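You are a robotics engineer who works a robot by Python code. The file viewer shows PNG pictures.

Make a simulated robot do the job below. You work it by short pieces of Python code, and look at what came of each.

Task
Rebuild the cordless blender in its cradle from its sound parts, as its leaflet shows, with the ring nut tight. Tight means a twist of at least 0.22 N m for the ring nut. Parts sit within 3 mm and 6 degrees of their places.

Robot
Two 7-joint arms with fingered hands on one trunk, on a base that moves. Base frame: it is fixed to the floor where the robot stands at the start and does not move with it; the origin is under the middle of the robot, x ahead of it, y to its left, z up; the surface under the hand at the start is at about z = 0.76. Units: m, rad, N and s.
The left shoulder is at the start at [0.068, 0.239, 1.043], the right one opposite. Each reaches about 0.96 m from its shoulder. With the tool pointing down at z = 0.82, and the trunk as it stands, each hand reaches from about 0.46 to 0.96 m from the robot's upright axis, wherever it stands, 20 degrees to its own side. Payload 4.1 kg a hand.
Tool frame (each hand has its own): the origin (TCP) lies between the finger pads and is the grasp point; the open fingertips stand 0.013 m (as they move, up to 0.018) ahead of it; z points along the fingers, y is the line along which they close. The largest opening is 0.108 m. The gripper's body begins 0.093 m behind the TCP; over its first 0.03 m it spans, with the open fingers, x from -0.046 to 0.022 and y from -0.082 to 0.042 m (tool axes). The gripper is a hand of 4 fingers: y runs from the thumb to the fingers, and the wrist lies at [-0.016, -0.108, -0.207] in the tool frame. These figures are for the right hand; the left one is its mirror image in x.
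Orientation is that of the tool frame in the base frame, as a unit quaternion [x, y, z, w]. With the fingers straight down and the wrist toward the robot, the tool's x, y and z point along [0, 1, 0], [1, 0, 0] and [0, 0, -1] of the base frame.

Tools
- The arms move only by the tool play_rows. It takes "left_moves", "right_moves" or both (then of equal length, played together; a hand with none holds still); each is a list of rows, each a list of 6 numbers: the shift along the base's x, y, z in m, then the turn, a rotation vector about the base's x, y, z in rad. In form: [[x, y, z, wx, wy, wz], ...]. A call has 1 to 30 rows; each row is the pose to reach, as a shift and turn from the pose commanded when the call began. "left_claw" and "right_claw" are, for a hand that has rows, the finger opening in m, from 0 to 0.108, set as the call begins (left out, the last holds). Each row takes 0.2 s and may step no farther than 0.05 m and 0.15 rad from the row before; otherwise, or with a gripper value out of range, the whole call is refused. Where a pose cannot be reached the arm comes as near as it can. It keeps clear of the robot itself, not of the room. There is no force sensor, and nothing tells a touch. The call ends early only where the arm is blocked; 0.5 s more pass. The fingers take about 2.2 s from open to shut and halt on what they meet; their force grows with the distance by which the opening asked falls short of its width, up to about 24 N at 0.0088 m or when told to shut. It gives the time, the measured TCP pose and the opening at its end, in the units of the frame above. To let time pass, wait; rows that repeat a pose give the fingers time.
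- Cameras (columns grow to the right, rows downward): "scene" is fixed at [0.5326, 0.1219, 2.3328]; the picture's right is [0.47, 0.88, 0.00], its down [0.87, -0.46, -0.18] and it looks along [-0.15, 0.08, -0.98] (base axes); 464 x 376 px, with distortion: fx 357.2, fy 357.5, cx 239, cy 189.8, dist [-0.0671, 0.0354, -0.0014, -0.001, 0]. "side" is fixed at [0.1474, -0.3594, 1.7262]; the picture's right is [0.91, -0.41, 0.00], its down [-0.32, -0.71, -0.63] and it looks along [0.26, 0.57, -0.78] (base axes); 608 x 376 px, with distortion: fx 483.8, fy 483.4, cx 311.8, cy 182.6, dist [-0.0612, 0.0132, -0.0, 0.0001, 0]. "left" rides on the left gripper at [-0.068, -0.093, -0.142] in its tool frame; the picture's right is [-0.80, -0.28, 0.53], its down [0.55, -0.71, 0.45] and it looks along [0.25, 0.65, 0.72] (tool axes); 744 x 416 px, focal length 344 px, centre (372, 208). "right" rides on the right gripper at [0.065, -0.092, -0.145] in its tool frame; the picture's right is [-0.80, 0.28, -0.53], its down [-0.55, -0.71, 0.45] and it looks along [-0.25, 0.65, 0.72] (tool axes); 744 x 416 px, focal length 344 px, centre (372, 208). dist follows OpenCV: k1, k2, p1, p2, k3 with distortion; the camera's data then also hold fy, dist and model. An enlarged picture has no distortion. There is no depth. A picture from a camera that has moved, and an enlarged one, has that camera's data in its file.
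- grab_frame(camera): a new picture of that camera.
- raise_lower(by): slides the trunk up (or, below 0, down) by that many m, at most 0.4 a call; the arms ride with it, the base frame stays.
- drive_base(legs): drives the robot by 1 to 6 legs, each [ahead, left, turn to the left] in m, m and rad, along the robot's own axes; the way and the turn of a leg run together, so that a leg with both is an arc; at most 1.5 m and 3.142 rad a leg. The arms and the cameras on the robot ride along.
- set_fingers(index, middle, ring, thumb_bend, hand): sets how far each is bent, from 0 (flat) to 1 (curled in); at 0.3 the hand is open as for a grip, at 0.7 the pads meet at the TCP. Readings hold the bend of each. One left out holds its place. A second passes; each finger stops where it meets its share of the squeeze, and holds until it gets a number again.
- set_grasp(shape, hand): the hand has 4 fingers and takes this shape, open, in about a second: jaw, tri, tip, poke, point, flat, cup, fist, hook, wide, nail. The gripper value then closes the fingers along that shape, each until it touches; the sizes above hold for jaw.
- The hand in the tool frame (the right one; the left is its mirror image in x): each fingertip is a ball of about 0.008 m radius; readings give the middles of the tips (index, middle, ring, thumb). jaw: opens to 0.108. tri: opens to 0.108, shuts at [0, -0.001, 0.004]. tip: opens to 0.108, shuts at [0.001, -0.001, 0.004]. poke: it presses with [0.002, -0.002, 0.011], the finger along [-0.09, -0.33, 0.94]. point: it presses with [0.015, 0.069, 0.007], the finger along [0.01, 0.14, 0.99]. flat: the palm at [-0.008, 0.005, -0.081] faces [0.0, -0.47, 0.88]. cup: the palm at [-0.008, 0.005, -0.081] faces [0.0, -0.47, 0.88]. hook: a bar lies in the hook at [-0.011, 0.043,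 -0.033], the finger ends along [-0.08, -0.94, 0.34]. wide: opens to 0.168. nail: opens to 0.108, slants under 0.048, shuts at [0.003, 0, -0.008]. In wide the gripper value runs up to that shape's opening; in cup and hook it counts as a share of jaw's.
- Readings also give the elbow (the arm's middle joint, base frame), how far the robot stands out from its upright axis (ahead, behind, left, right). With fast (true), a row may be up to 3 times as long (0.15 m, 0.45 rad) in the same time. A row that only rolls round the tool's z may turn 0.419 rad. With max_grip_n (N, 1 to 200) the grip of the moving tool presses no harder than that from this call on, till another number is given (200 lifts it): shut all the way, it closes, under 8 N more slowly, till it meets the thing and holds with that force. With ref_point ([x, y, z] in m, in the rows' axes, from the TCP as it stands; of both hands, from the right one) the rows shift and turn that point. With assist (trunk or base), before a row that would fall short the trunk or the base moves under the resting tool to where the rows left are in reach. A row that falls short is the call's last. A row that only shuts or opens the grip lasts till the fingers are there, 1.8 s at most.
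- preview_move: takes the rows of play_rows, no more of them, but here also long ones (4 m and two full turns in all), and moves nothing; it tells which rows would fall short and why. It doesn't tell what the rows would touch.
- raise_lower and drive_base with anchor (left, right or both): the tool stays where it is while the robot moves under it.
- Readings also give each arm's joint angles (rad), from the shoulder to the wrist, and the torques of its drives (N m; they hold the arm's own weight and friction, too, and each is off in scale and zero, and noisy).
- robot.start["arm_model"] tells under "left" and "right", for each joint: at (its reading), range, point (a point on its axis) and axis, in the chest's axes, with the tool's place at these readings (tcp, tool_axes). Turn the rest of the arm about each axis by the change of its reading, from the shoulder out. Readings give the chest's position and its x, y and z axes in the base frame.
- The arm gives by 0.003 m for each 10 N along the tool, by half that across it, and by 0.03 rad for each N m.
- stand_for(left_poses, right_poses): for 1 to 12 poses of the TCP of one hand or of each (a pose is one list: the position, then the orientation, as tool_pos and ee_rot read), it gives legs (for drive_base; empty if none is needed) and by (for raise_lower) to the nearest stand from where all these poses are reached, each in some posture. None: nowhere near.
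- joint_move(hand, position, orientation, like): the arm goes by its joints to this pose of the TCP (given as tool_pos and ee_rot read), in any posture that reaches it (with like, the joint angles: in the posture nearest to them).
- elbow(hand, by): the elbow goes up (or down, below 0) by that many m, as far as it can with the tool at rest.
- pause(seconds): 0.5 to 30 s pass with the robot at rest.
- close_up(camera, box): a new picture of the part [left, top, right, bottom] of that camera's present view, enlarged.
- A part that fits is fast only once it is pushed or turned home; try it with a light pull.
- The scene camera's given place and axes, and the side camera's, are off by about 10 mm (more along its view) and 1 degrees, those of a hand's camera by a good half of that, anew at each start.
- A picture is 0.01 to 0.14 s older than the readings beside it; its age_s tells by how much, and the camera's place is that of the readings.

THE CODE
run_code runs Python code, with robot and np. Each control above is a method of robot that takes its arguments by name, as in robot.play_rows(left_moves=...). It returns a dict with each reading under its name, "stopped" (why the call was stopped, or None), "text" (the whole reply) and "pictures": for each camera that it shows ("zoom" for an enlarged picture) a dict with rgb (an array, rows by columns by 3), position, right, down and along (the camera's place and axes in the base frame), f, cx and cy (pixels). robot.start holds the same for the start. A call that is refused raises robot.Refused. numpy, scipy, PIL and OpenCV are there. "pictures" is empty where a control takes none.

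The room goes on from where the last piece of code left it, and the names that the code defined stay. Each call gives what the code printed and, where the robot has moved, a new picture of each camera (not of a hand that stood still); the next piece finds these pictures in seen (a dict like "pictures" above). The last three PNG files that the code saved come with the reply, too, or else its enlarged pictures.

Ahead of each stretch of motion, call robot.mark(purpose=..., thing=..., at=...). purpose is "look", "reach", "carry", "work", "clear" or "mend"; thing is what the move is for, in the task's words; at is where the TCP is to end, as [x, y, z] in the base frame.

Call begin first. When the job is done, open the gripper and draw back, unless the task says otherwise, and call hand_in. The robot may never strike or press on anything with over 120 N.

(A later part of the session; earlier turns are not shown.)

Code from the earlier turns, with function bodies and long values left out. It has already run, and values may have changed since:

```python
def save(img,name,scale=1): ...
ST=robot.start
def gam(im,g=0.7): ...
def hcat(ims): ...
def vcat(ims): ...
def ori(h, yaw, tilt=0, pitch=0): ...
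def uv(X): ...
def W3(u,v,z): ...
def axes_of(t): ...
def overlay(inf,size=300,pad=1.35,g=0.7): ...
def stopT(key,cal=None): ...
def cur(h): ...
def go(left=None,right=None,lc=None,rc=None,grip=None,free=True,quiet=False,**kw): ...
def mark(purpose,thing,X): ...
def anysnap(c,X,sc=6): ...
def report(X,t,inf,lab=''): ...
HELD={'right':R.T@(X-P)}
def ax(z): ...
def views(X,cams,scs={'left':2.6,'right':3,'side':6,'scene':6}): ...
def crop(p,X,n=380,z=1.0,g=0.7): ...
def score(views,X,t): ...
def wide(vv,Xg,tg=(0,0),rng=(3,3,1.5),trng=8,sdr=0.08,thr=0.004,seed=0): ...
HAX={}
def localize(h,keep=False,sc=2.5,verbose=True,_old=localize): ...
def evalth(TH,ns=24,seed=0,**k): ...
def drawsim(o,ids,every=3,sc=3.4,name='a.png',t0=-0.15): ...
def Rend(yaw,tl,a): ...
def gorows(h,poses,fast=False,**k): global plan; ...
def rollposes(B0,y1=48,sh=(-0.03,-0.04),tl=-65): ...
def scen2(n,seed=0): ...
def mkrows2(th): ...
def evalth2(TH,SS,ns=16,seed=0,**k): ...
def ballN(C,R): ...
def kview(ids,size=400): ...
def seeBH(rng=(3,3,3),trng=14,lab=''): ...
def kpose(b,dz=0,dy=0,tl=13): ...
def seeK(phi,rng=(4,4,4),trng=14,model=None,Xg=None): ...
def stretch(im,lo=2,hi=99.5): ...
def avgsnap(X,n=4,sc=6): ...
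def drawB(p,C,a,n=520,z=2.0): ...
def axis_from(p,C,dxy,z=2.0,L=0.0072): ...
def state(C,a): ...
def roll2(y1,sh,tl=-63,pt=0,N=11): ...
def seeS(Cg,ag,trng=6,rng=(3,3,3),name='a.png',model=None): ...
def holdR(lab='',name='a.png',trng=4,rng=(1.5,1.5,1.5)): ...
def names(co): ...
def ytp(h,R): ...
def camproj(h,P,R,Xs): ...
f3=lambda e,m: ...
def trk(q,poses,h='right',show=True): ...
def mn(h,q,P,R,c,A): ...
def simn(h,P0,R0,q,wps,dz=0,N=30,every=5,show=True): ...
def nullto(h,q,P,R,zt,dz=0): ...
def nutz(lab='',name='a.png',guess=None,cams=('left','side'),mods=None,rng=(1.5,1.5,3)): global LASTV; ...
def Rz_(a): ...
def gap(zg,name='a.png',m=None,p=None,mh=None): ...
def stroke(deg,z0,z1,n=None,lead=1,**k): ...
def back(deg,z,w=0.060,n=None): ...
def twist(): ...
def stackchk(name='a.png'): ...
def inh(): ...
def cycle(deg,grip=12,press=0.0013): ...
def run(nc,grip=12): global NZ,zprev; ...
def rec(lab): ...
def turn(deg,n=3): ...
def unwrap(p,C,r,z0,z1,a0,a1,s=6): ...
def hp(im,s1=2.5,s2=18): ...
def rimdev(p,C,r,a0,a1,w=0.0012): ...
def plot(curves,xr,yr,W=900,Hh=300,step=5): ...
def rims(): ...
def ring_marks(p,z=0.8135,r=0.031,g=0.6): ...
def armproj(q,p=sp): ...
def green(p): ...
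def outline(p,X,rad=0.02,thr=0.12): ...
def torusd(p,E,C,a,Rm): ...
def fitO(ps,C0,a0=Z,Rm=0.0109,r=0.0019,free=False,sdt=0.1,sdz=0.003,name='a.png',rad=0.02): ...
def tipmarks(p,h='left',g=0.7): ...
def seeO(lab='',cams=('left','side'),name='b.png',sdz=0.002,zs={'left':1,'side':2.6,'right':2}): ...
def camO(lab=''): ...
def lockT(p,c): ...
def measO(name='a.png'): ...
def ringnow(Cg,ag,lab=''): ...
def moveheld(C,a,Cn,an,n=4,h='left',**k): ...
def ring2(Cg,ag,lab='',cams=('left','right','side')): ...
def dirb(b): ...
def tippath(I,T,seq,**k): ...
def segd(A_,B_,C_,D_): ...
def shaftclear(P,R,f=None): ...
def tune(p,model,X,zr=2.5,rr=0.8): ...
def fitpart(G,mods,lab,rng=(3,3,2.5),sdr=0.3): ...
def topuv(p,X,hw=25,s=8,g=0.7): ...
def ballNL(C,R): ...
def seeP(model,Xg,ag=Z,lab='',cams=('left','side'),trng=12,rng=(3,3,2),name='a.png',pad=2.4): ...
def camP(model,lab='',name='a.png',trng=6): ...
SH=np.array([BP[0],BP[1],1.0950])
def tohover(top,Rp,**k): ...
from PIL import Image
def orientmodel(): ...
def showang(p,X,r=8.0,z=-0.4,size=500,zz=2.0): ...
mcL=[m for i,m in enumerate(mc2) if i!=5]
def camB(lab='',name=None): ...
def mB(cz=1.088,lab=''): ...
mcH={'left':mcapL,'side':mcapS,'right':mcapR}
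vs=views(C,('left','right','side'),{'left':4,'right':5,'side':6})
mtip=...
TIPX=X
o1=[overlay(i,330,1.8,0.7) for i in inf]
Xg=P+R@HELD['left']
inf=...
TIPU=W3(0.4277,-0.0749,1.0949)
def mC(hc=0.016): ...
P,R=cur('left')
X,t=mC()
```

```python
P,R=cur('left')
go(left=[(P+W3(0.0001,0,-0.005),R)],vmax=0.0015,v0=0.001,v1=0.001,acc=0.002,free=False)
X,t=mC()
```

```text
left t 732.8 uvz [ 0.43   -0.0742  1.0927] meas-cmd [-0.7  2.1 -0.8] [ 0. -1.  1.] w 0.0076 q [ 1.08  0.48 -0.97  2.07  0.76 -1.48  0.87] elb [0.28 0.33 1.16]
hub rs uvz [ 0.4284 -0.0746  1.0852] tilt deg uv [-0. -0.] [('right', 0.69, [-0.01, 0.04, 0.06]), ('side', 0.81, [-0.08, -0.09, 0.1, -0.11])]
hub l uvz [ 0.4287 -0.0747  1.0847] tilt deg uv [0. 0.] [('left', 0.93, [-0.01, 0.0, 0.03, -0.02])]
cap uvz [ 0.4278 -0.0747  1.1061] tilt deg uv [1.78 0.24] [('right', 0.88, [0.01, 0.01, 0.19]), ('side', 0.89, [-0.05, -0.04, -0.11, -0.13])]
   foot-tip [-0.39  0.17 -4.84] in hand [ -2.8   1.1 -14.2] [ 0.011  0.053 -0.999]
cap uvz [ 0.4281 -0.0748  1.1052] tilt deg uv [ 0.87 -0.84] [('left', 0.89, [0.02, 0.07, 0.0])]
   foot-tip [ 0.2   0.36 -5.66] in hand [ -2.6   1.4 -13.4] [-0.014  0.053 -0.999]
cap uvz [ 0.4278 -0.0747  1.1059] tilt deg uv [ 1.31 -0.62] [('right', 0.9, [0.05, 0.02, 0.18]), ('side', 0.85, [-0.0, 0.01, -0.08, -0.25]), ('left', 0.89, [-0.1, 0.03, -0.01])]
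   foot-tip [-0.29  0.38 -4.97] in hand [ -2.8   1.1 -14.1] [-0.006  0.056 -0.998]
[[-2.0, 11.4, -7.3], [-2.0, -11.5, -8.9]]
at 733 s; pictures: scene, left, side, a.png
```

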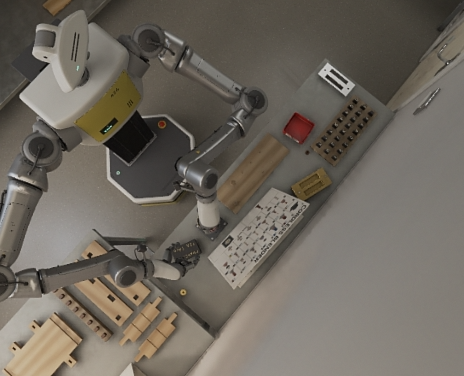

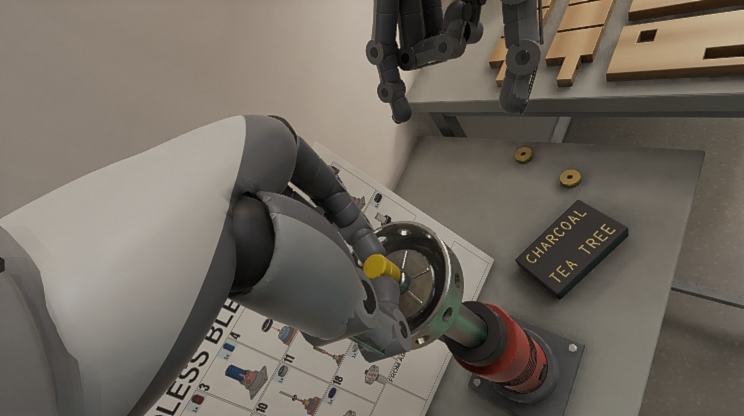

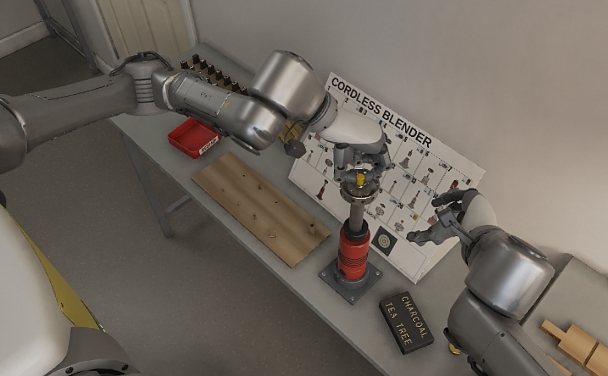

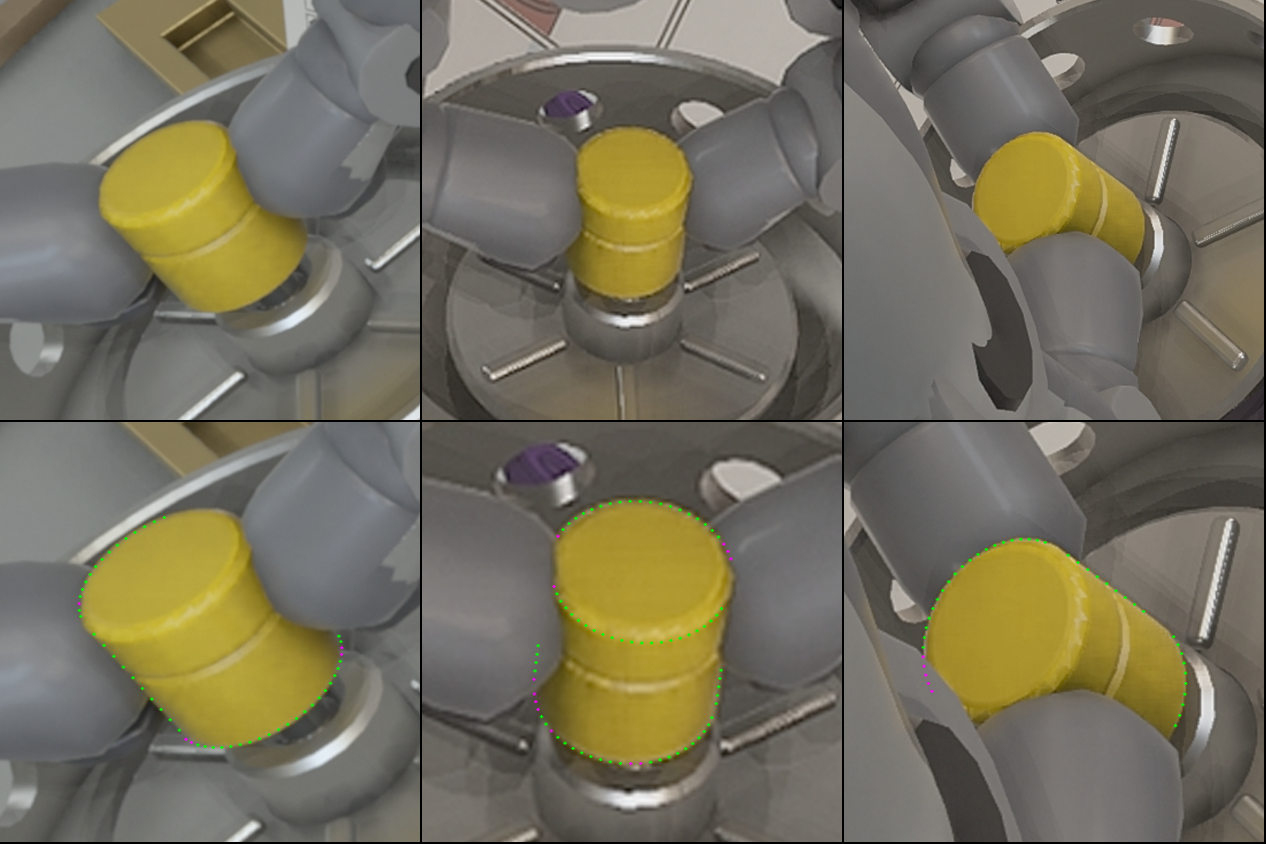

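```python
P,R=cur('left'); mark('work','yellow cap',P-[0,0,0.0065])
tq0=np.array(ST['left_joint torques'])
go(left=[(P+W3(0.0001,-0.0001,-0.0065),R)],vmax=0.0018,v0=0.0012,v1=0.001,acc=0.002,free=False)
print((np.array(ST['left_joint torques'])-tq0).round(2))
X,t=mC()
```

```text
left t 733.8 uvz [ 0.4301 -0.0743  1.0862] meas-cmd [-1.6  1.7  0.4] [ 0. -1.  0.] w 0.0066 q [ 1.07  0.48 -0.98  2.07  0.74 -1.47  0.87] elb [0.28 0.32 1.16]
[-1.25 -0.81 -0.69 -0.72  0.28 -0.18  0.05]
hub rs uvz [ 0.4276 -0.0757  1.086 ] tilt deg uv [-0. -0.] [('right', 0.68, [-0.17, 0.04, 0.11]), ('side', 0.46, [-0.03, 0.05, -0.05, 0.07])]
hub l uvz [ 0.4274 -0.0751  1.0847] tilt deg uv [-0. -0.] [('left', 0.67, [0.01, -0.01, 0.0, 0.0])]
cap uvz [ 0.4274 -0.075   1.1016] tilt deg uv [0.36 1.29] [('right', 0.81, [0.04, 0.02, 0.13]), ('side', 0.8, [-0.15, -0.14, -0.09, -0.13])]
   foot-tip [-0.42 -0.44 -9.29] in hand [ -3.    1.2 -15.2] [ 0.009  0.023 -1.   ]
cap uvz [ 0.4274 -0.075   1.1006] tilt deg uv [-2.29  1.16] [('left', 0.89, [-0.01, 0.02, 0.01])]
   foot-tip [  0.37  -0.37 -10.33] in hand [ -2.9   1.2 -14.1] [-0.023 -0.011 -1.   ]
cap uvz [ 0.4274 -0.0749  1.1014] tilt deg uv [0.4  0.66] [('right', 0.87, [0.13, 0.01, 0.07]), ('side', 0.76, [-0.1, -0.07, -0.2, -0.22]), ('left', 0.86, [-0.26, 0.03, 0.02])]
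   foot-tip [-0.4  -0.19 -9.53] in hand [ -2.9   1.1 -14.9] [ 0.001  0.03  -1.   ]
[[-3.5, 10.1, -8.3], [-2.1, -11.1, -9.6]]
at 734 s; pictures: scene, left, side, a.png
```

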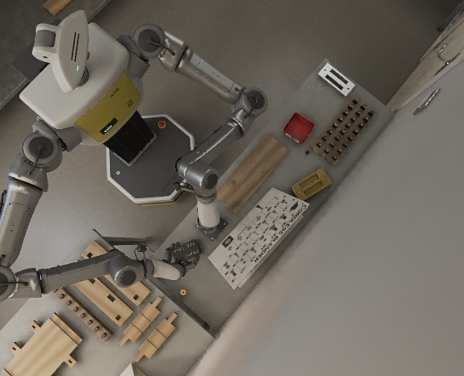

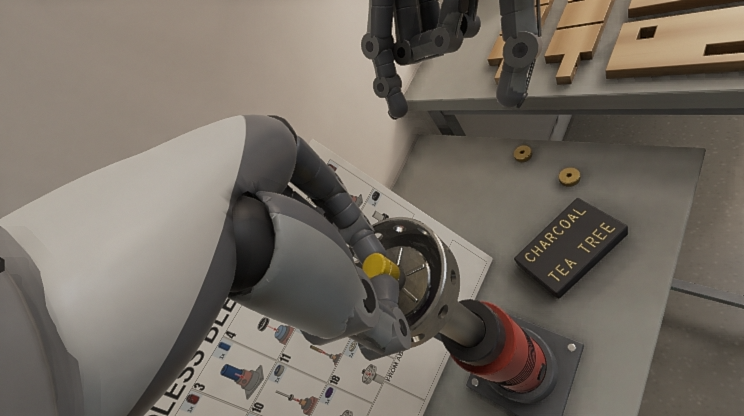

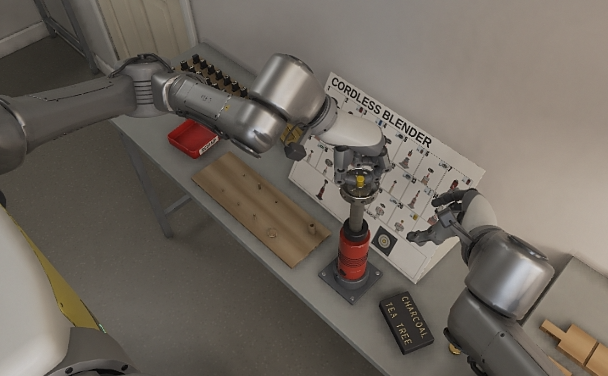

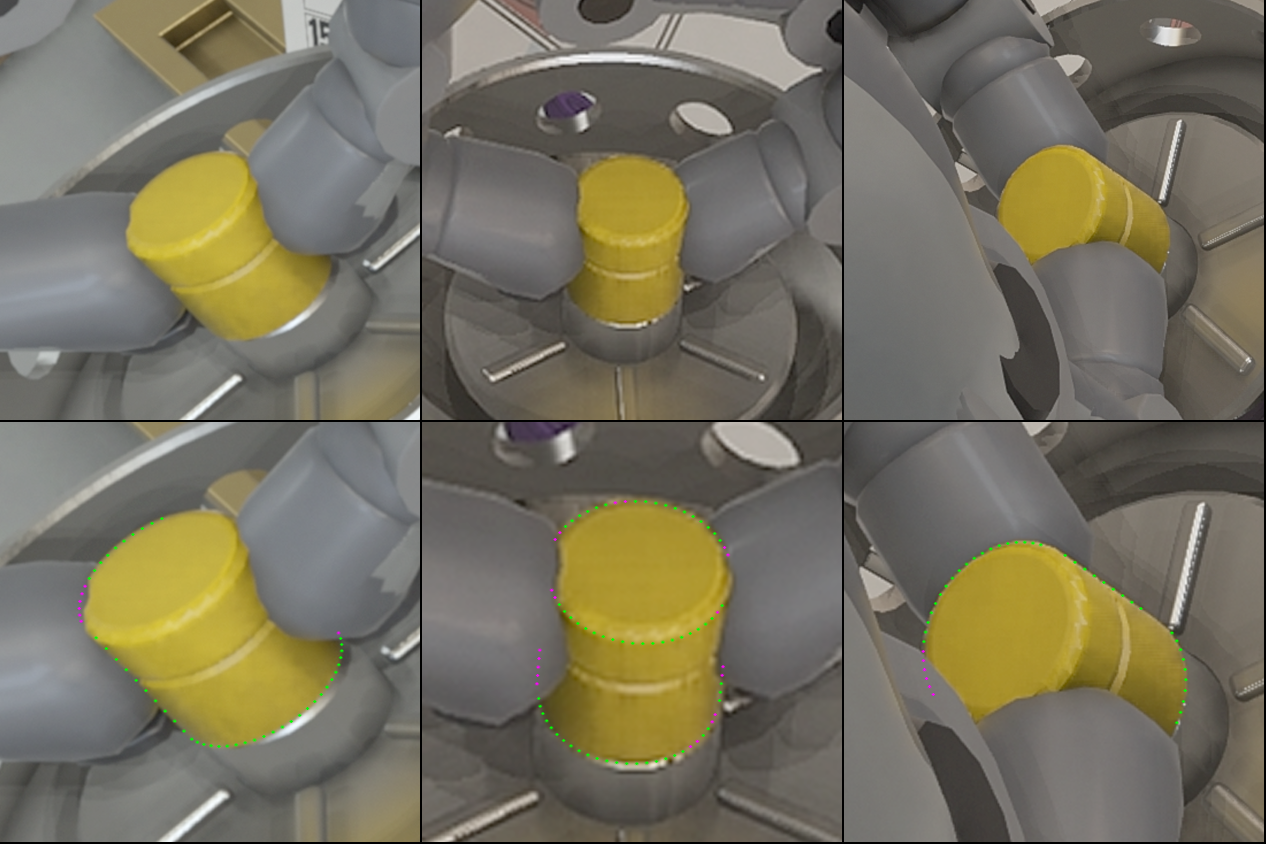

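```python
P,R=cur('left')
go(left=[(P+W3(0.0003,0,-0.0016),R)],vmax=0.001,v0=0.0008,v1=0.0008,acc=0.002,free=False)
print((np.array(ST['left_joint torques'])-tq0).round(2))
X,t=mC()
```

```text
left t 734.8 uvz [ 0.4304 -0.0743  1.0846] meas-cmd [-1.5  1.3  0.1] [-0. -0.  1.] w 0.0062 q [ 1.06  0.48 -0.98  2.07  0.74 -1.46  0.87] elb [0.28 0.33 1.16]
[-1.76 -1.14 -1.26 -0.79  0.27 -0.17 -0.08]
hub rs uvz [ 0.4277 -0.075   1.0847] tilt deg uv [-0.  0.] [('right', 0.69, [-0.08, 0.02, 0.13]), ('side', 0.75, [-0.11, 0.07, 0.08, -0.11])]
hub l uvz [ 0.4277 -0.0753  1.0847] tilt deg uv [ 0. -0.] [('left', 0.7, [0.02, -0.01, 0.02, -0.02])]
cap uvz [ 0.428  -0.0764  1.1017] tilt deg uv [ 4.14 -3.62] [('right', 0.85, [0.06, 0.0, 0.13]), ('side', 0.9, [-0.16, -0.15, -0.14, -0.13])]
   foot-tip [-0.82 -0.47 -9.17] in hand [ -3.3   1.9 -17.2] [-0.015  0.127 -0.992]
cap uvz [ 0.4282 -0.0767  1.1011] tilt deg uv [ 2.37 -3.89] [('left', 0.93, [0.01, 0.06, 0.05])]
   foot-tip [-0.19 -0.7  -9.74] in hand [ -3.4   2.2 -16.6] [-0.038  0.107 -0.994]
cap uvz [ 0.4279 -0.0766  1.1018] tilt deg uv [ 3.75 -4.  ] [('right', 0.87, [0.03, -0.04, 0.13]), ('side', 0.9, [-0.13, -0.13, -0.15, -0.19]), ('left', 0.95, [-0.07, 0.09, 0.02])]
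   foot-tip [-0.85 -0.55 -9.05] in hand [ -3.5   1.9 -17.3] [-0.024  0.126 -0.992]
[[-2.6, 10.4, -7.9], [-2.2, -9.3, -9.0]]
at 735 s; pictures: scene, side, a.png
```

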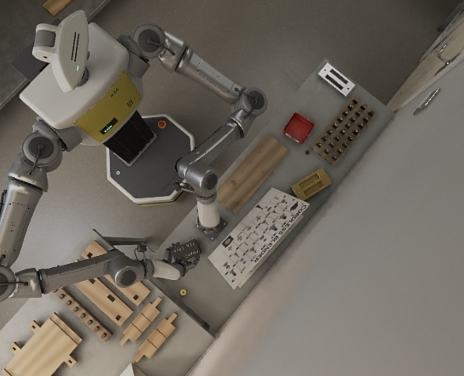

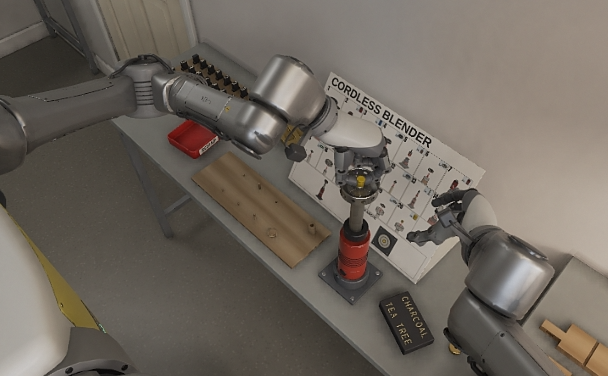

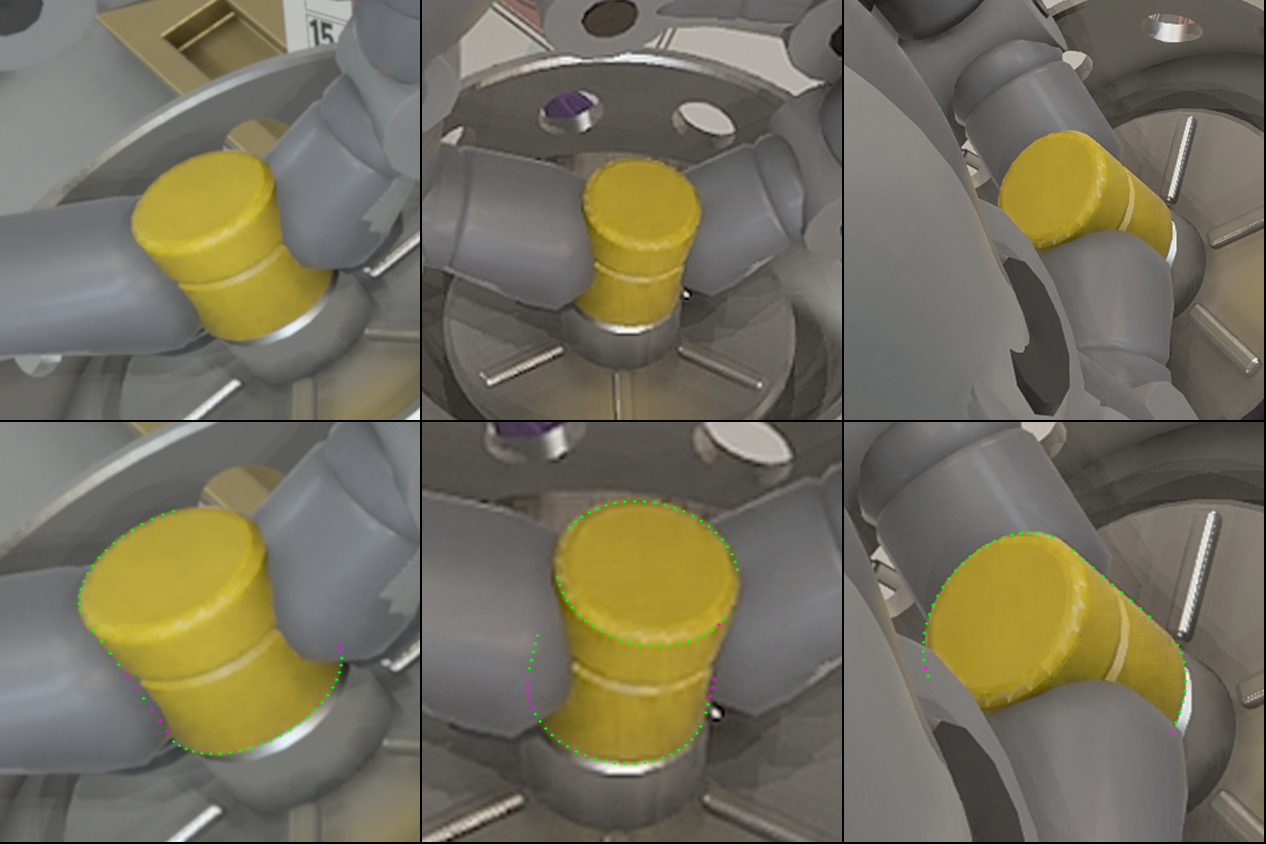

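```python
P,R=cur('left'); mark('clear','yellow cap',P+[0,0,0.04])
go(left=[(P+W3(0,0,0.0018),R)],lc=0.020,vmax=0.0006,v0=0.0005,v1=0.0005,acc=0.002,nmin=4,free=False)
HELD['left']=np.array([-2.8,1.1,-14.8])*1e-3
mcH={'left':[('c',-1.0,7.13,(100,230)),('s',-13,-2,7.05,(1,)),('c',-15.2,7.2,(10,70))],'side':[('c',-0.9,7.0,(110,250)),('s',-15,-2,7.0),('c',-15.4,7.0,(-80,80)),('c',-1.3,7.0,(-70,70))],'right':[('c',-0.9,7.0,(110,260)),('s',-15,-2,7.0),('c',-15.4,7.0,(-80,80))]}
X,t=mC()
```

```text
left t 736.9 uvz [ 0.4304 -0.0743  1.0864] meas-cmd [-2.5  1.2 -0.8] [ 1. -1.  1.] w 0.0214 q [ 1.07  0.48 -0.98  2.07  0.74 -1.47  0.87] elb [0.28 0.32 1.16]
hub rs uvz [ 0.4279 -0.0748  1.0846] tilt deg uv [-0. -0.] [('right', 0.6, [0.02, 0.05, 0.06]), ('side', 0.77, [-0.1, -0.02, 0.13, -0.08])]
hub l uvz [ 0.4274 -0.075   1.0847] tilt deg uv [-0.  0.] [('left', 0.76, [0.01, -0.0, 0.02, -0.03])]
cap uvz [ 0.4277 -0.0754  1.1017] tilt deg uv [1.45 1.11] [('right', 0.83, [-0.18, -0.07, 0.21]), ('side', 0.93, [0.02, -0.14, -0.19, -0.13])]
   foot-tip [-0.42 -0.84 -9.19] in hand [ -2.5   1.5 -16. ] [ 0.019  0.039 -0.999]
cap uvz [ 0.4276 -0.0752  1.1008] tilt deg uv [-1.37  0.31] [('left', 0.97, [-0.01, -0.01, 0.01])]
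   foot-tip [  0.29  -0.39 -10.07] in hand [ -2.4   1.3 -15.1] [-0.023  0.01  -1.   ]
cap uvz [ 0.4278 -0.0753  1.1013] tilt deg uv [1.13 0.26] [('right', 0.89, [-0.08, -0.06, 0.12]), ('side', 0.82, [0.05, -0.03, -0.25, -0.27]), ('left', 1.0, [-0.26, -0.1, -0.02])]
   foot-tip [-0.25 -0.44 -9.6 ] in hand [ -2.3   1.5 -15.6] [ 0.004  0.044 -0.999]
[[-1.9, 18.1, -7.9], [0.0, -19.5, -9.3]]
at 737 s; pictures: scene, left, side, a.png
```

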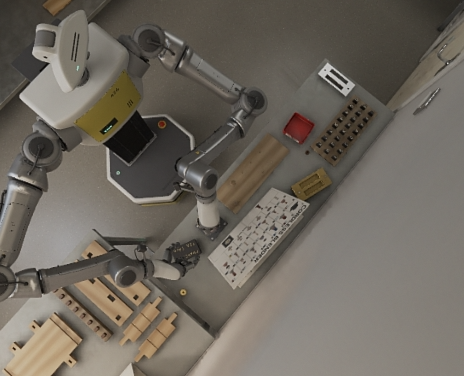

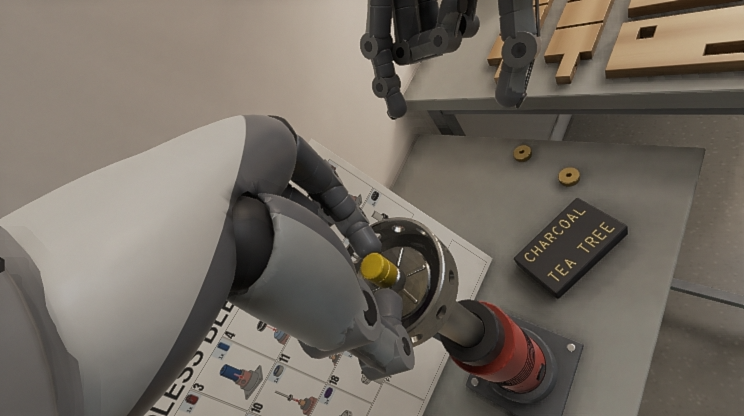

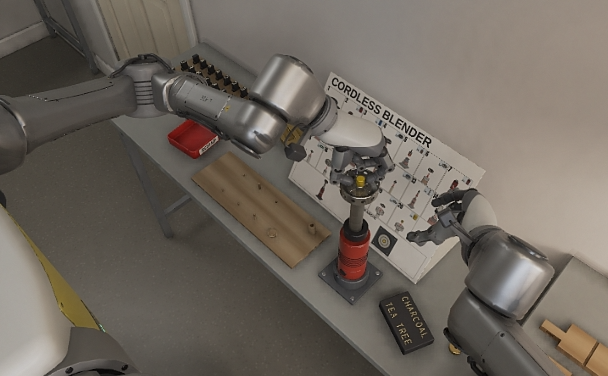

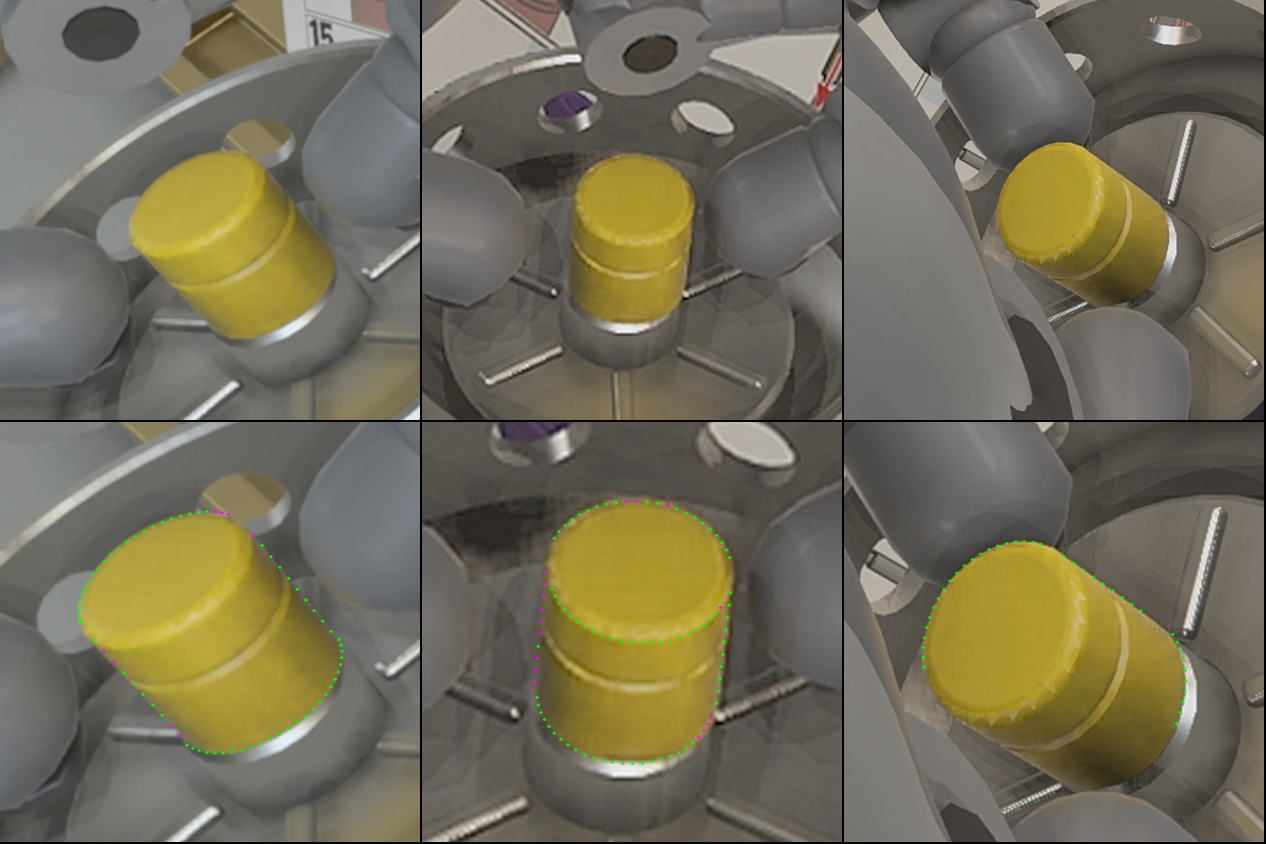

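```python
P,R=cur('left'); Pr,Rr=cur('right'); print(uv(Pr),ytp('right',Rr))
LE=W3(0.39,0.11,1.10); RLE=ori('left',-25,15)
RE=Pr+W3(-0.03,-0.08,0.015)
_=simn('left',P,R,np.array(ST['left_joint angles']),[(P+[0,0,0.032],R),(P+W3(0,0.06,0.036),R),(LE,RLE)],N=12,every=3)
_=simn('right',Pr,Rr,np.array(ST['right_joint angles']),[(RE,Rr)],N=6,every=3)
Image.fromarray(np.zeros((8,8,3),np.uint8)).save('s.png')
```

```text
[ 0.4463 -0.1974  1.0859] (5, 42, 0)
[ 0.43  -0.056  1.119] (-40, 1, 2) m0.42 [ 1.1   0.53 -0.92  2.1   0.83 -1.5   0.86] elb [0.29 0.34 1.18] fore [0.3  0.02 1.29] wr [0.35 0.03 1.32] leaf 0.194 top 0.591
[0.418 0.022 1.116] (-36, 5, 2) m0.28 [ 0.97  0.7  -0.81  2.23  0.9  -1.47  0.87] elb [0.25 0.41 1.17] fore [0.29 0.1  1.29] wr [0.35 0.12 1.32] leaf 0.202 top 0.650
[0.4   0.08  1.105] (-29, 12, 1) m0.18 [ 0.82  0.83 -0.69  2.33  0.95 -1.43  0.94] elb [0.2  0.46 1.15] fore [0.27 0.17 1.28] wr [0.33 0.18 1.3 ] leaf 0.212 top 0.695
[0.39 0.11 1.1 ] (-25, 15, 0) m0.15 [ 0.73  0.89 -0.62  2.37  0.99 -1.4   0.97] elb [0.17 0.49 1.15] fore [0.26 0.2  1.27] wr [0.32 0.22 1.3 ] leaf 0.217 top 0.718
[ 0.429 -0.244  1.095] (5, 42, 0) m0.36 [ 1.39  1.56 -1.88  2.16  0.53 -0.07  1.94] elb [ 0.09 -0.59  1.38] fore [ 0.28 -0.4   1.2 ] wr [ 0.33 -0.4   1.24] leaf 0.173 top 0.305
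[ 0.416 -0.277  1.101] (5, 42, 0) m0.36 [ 1.54  1.62 -2.07  2.15  0.56  0.03  1.89] elb [ 0.07 -0.59  1.41] fore [ 0.27 -0.43  1.2 ] wr [ 0.32 -0.44  1.24] leaf 0.197 top 0.313
at 737 s; pictures: s.png
```

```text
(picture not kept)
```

```python
LE=W3(0.41,0.14,1.09); RLE=ori('left',-28,12)
mark('clear','blender',LE)
P,R=cur('left')
go(left=[(P+[0,0,0.024],R),(P+W3(0,0.008,0.036),R)],vmax=0.014,v0=0.004,v1=0.014,acc=0.008,rnd=0.008)
P,R=cur('left'); Pr,Rr=cur('right')
go(left=[(P+W3(0,0.06,0.004),R),(LE,RLE)],right=[(RE,Rr)],lc=0.08,rc=0.08,grip=200,vmax=0.035,v0=0.014,v1=0.005,rnd=0.02)
localize('left',verbose=False); localize('right',verbose=False)
C=ax(0.93)
a=anysnap('side',C,2.2); 
vs=views(np.array([SH[0],SH[1],1.085]),('side','scene','right'),{'side':6,'scene':6,'right':4.5})
save(vcat([hcat([crop(vs[c],np.array([SH[0],SH[1],1.085]),420,z,0.7) for c,z in (('side',1.4),('scene',2.6),('right',1.1))]),gam(a['rgb'],0.7)]),'a.png')
```

```text
left t 738.2 uvz [ 0.43   -0.0648  1.1221] meas-cmd [-0.6  2.7 -0.7] [-1. -1. -1.] w 0.0207 q [ 1.12  0.52 -0.93  2.1   0.83 -1.5   0.88] elb [0.29 0.33 1.19]
left t 740.9 uvz [0.4096 0.1403 1.0902] meas-cmd [-0.4  0.3  0.2] [-1.  6.  3.] w 0.0749 q [ 0.74  0.96 -0.62  2.31  1.03 -1.34  0.84] elb [0.16 0.51 1.16]
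right t 740.9 uvz [ 0.4151 -0.2767  1.1011] meas-cmd [-2.3  1.4  0.5] [-1. -0. -0.] w 0.08 q [ 1.53  1.64 -2.06  2.16  0.56  0.03  1.88] elb [ 0.06 -0.59  1.41]
at 741 s; pictures: scene, right, left, side, a.png
```

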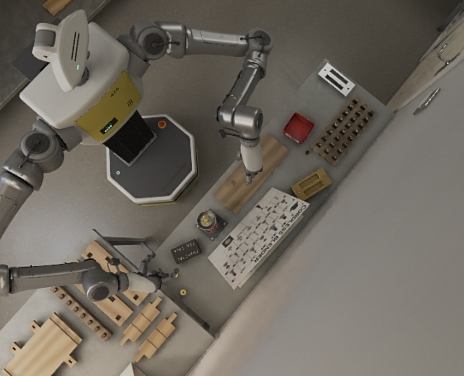

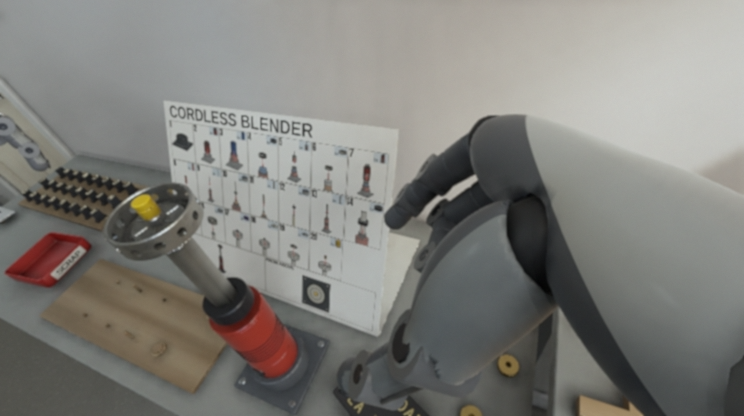

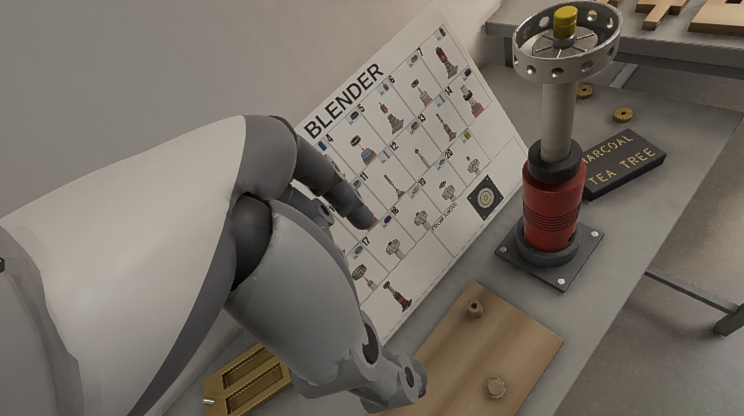

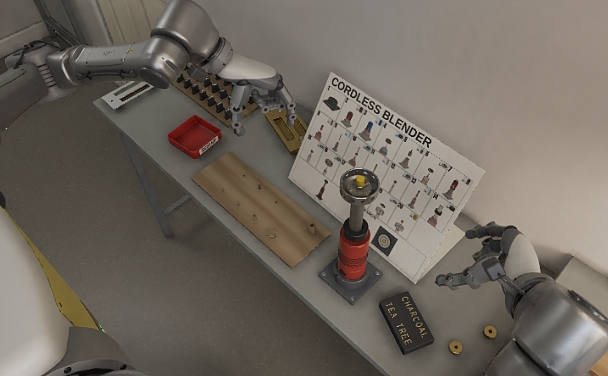

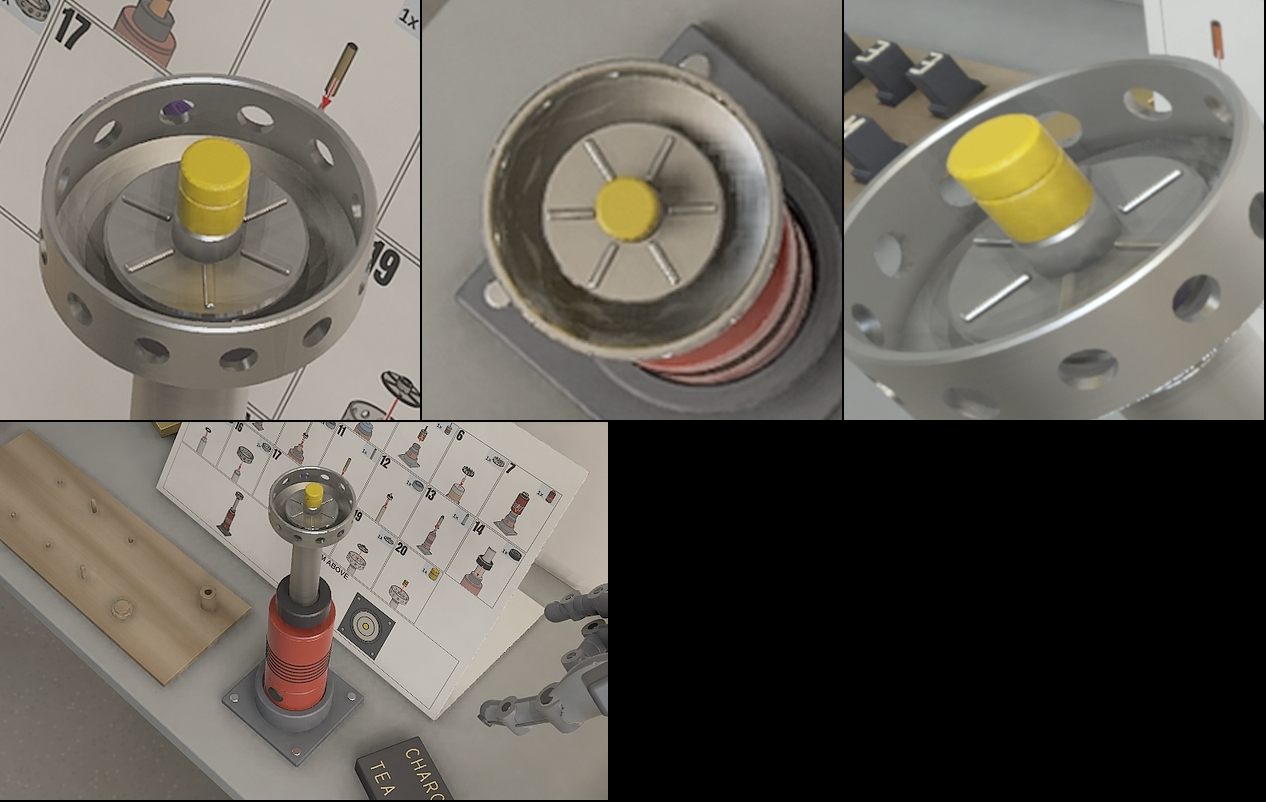

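```python
Cc=np.array([SH[0],SH[1],1.1013]); vs=views(Cc-[0,0,0.012],('left','side','right','scene'),{'left':4,'side':6,'right':5,'scene':6})
mfull=[('c',-0.9,7.0,(110,250)),('s',-15,-2,7.0),('c',-15.4,7.0,(-70,70))]
X,t,inf=wide([(vs[c],mfull) for c in ('left','side','right')],Cc,(0,0),rng=(2,2,2),trng=5,sdr=0.1); report(X,t,inf,'cap')
o=[overlay(i,260,1.8,0.7) for i in inf]
mr={'left':[('c',0,32.0,(110,250))],'side':[('c',-0.4,32.1,(-70,70)),('c',-0.4,32.1,(120,240))],'right':[('c',-0.4,32.1,(-70,70))],'scene':[('c',-0.5,34.0,(60,300))]}
X,t,inf=wide([(vs[c],mr[c]) for c in mr],np.array([SH[0],SH[1],1.0886]),(0,0),rng=(2,2,2),trng=3,sdr=0.4); report(X,t,inf,'bell rim')
print('axis at 1.09',uv(ax(1.09)))
fin=robot.close_up(camera='left',box=[370,270,430,325])['pictures']['zoom']['rgb']
bl=robot.close_up(camera='left',box=[450,120,650,300])['pictures']['zoom']['rgb']
save(vcat([hcat(o),hcat([gam(fin,0.6),gam(bl,0.6)])]),'a.png')
s0=robot.start['pictures']; s1={c:robot.grab_frame(camera=c)['pictures'][c] for c in('scene','side')}
save(vcat([hcat([s0['scene']['rgb'],s1['scene']['rgb']]),hcat([s0['side']['rgb'],s1['side']['rgb']])]),'b.png')
```

```text
cap uvz [ 0.4274 -0.0755  1.1016] tilt deg uv [-0.93 -0.4 ] [('left', 0.77, [-0.18, 0.04, 0.25]), ('side', 0.88, [0.04, -0.11, -0.11]), ('right', 0.8, [0.11, -0.03, 0.12])]
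bell rim uvz [ 0.4282 -0.0748  1.0888] tilt deg uv [0.87 1.  ] [('left', 0.87, [0.39]), ('side', 0.72, [-0.08, 0.1]), ('right', 0.74, [0.14]), ('scene', 0.88, [-0.19])]
axis at 1.09 [ 0.4294 -0.0751  1.09  ]
at 741 s; pictures: a.png, b.png
```

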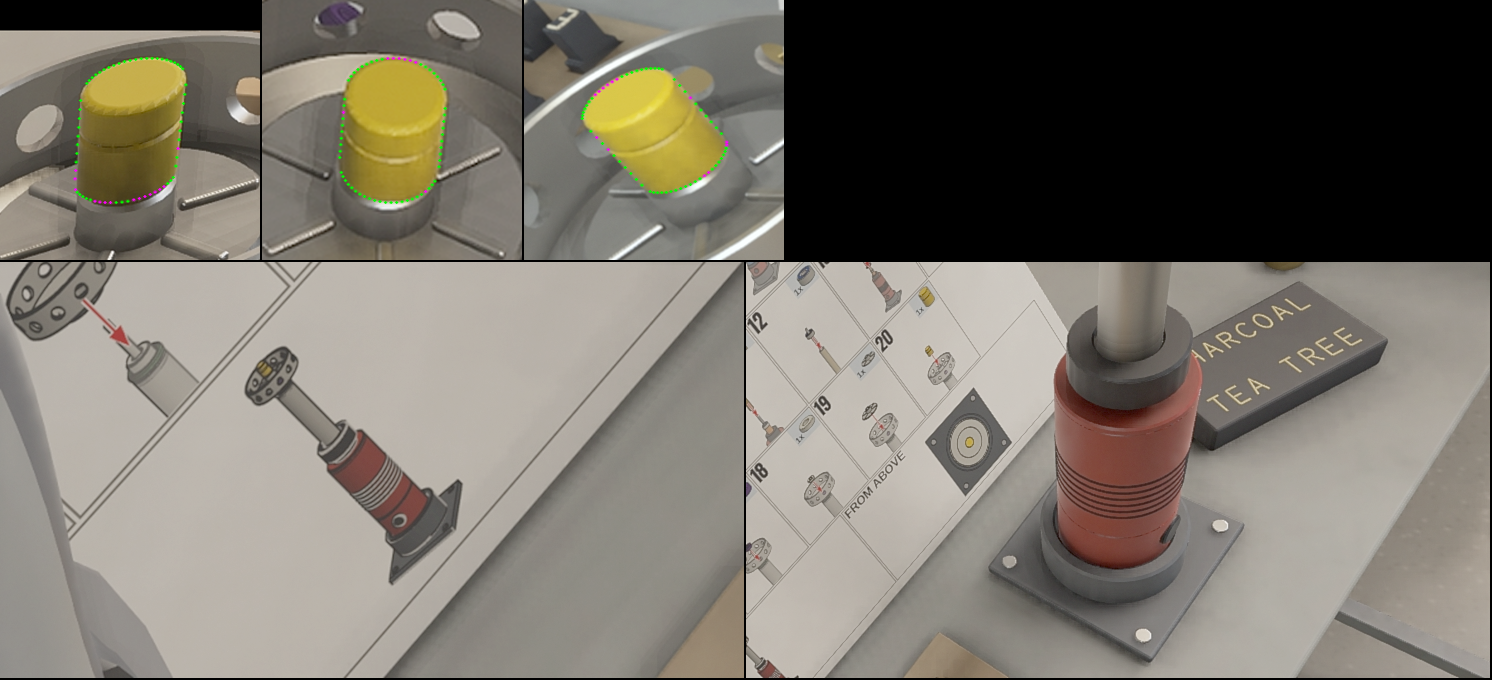

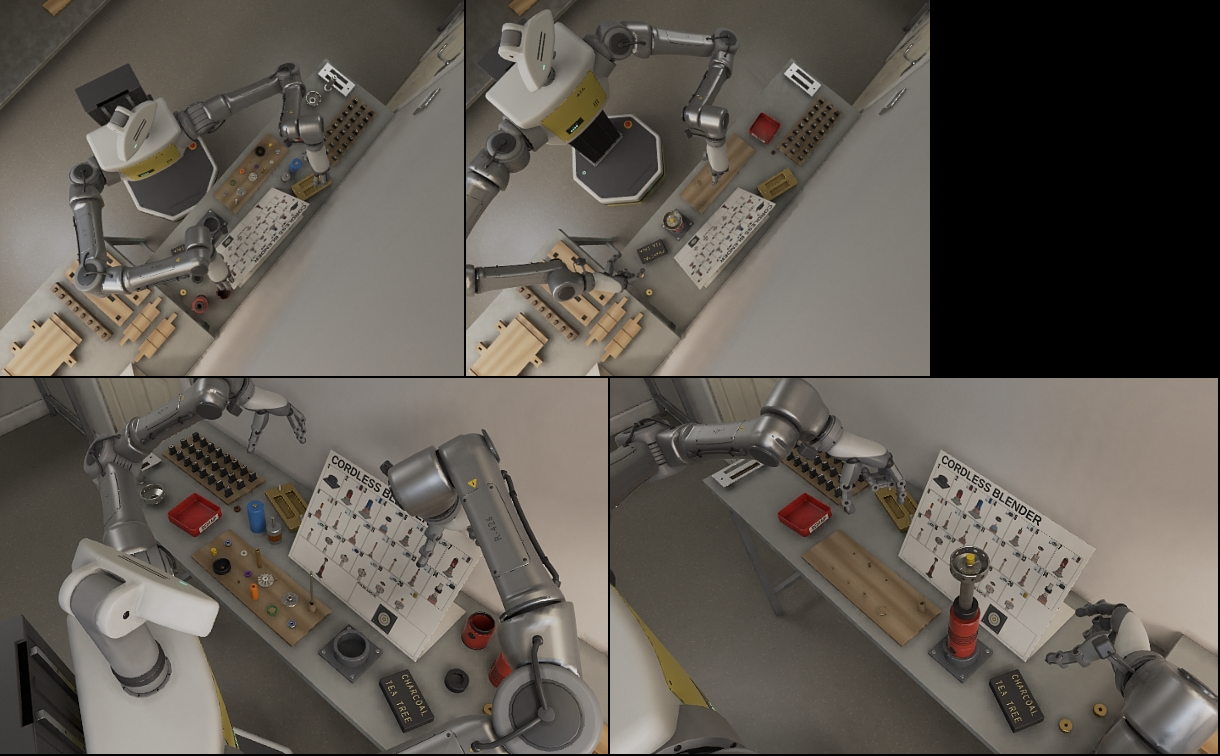

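```python
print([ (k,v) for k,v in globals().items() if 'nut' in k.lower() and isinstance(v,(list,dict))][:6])
N0=ax(0.9577); vs=views(N0-[0,0,0.008],('left','side','right'),{'left':5,'side':6,'right':5})
best=None
for r in np.arange(19,25,0.5):
    m=[('c',-0.8,r,(100,140)),('c',-0.8,r,(220,260)),('s',-14,-3,r),('c',-0.8,r,(-70,70))]
    s=score([(vs[c],m) for c in vs],N0,(0,0))
    if best is None or s>best[0]: best=(s,r,m)
X,t,inf=wide([(vs[c],best[2]) for c in vs],N0,(0,0),rng=(2,2,3),trng=0,sdr=0.4); print(best[1]); report(X,t,inf,'nut top')
save(hcat([overlay(i,400,1.6,0.55) for i in inf]),'a.png')
```

```text
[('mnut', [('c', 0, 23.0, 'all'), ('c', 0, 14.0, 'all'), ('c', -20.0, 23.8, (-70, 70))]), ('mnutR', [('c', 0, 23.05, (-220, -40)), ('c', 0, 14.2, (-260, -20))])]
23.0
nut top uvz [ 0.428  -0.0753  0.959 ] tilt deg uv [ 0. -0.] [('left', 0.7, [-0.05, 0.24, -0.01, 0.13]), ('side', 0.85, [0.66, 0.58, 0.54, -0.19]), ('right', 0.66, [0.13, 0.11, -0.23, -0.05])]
at 741 s; pictures: a.png
```

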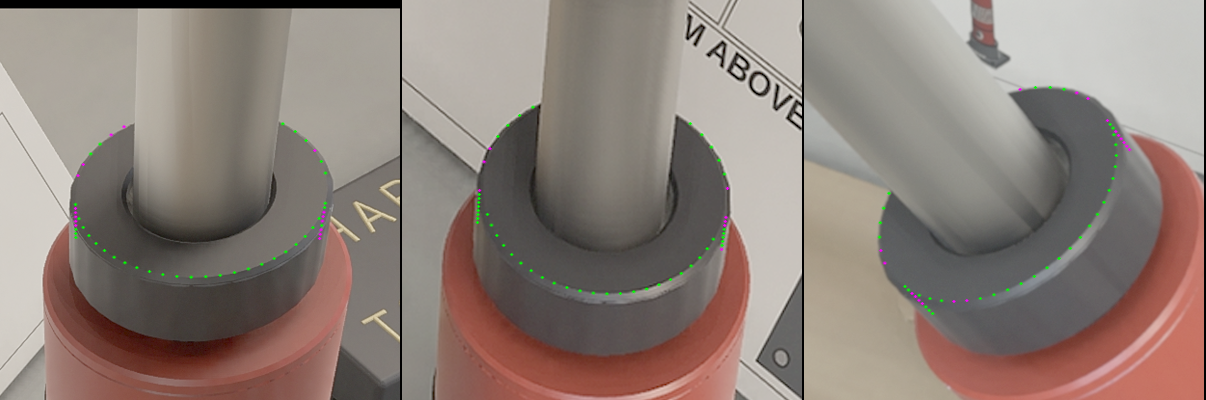

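```python
m=[('c',0,23.0,(-130,130)),('c',0,14.0,(-110,110)),('c',-20.0,23.8,(-70,70))]
X,t,inf=wide([(vs[c],m) for c in vs],N0,(0,0),rng=(2,2,2),trng=0,sdr=0.15); report(X,t,inf,'nut top')
save(hcat([overlay(i,300,1.4,0.55) for i in inf]),'a.png')
```

```text
nut top uvz [ 0.428  -0.0753  0.9582] tilt deg uv [ 0. -0.] [('left', 0.9, [0.09, 0.16, 0.38]), ('side', 0.85, [-0.12, 0.04, 0.1]), ('right', 0.82, [0.0, 0.15, 0.39])]
at 741 s; pictures: a.png
```

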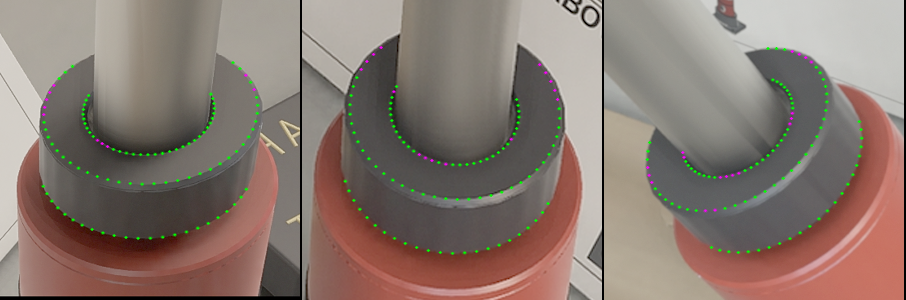

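Request:
hand_in()

```text
Handed in.
```

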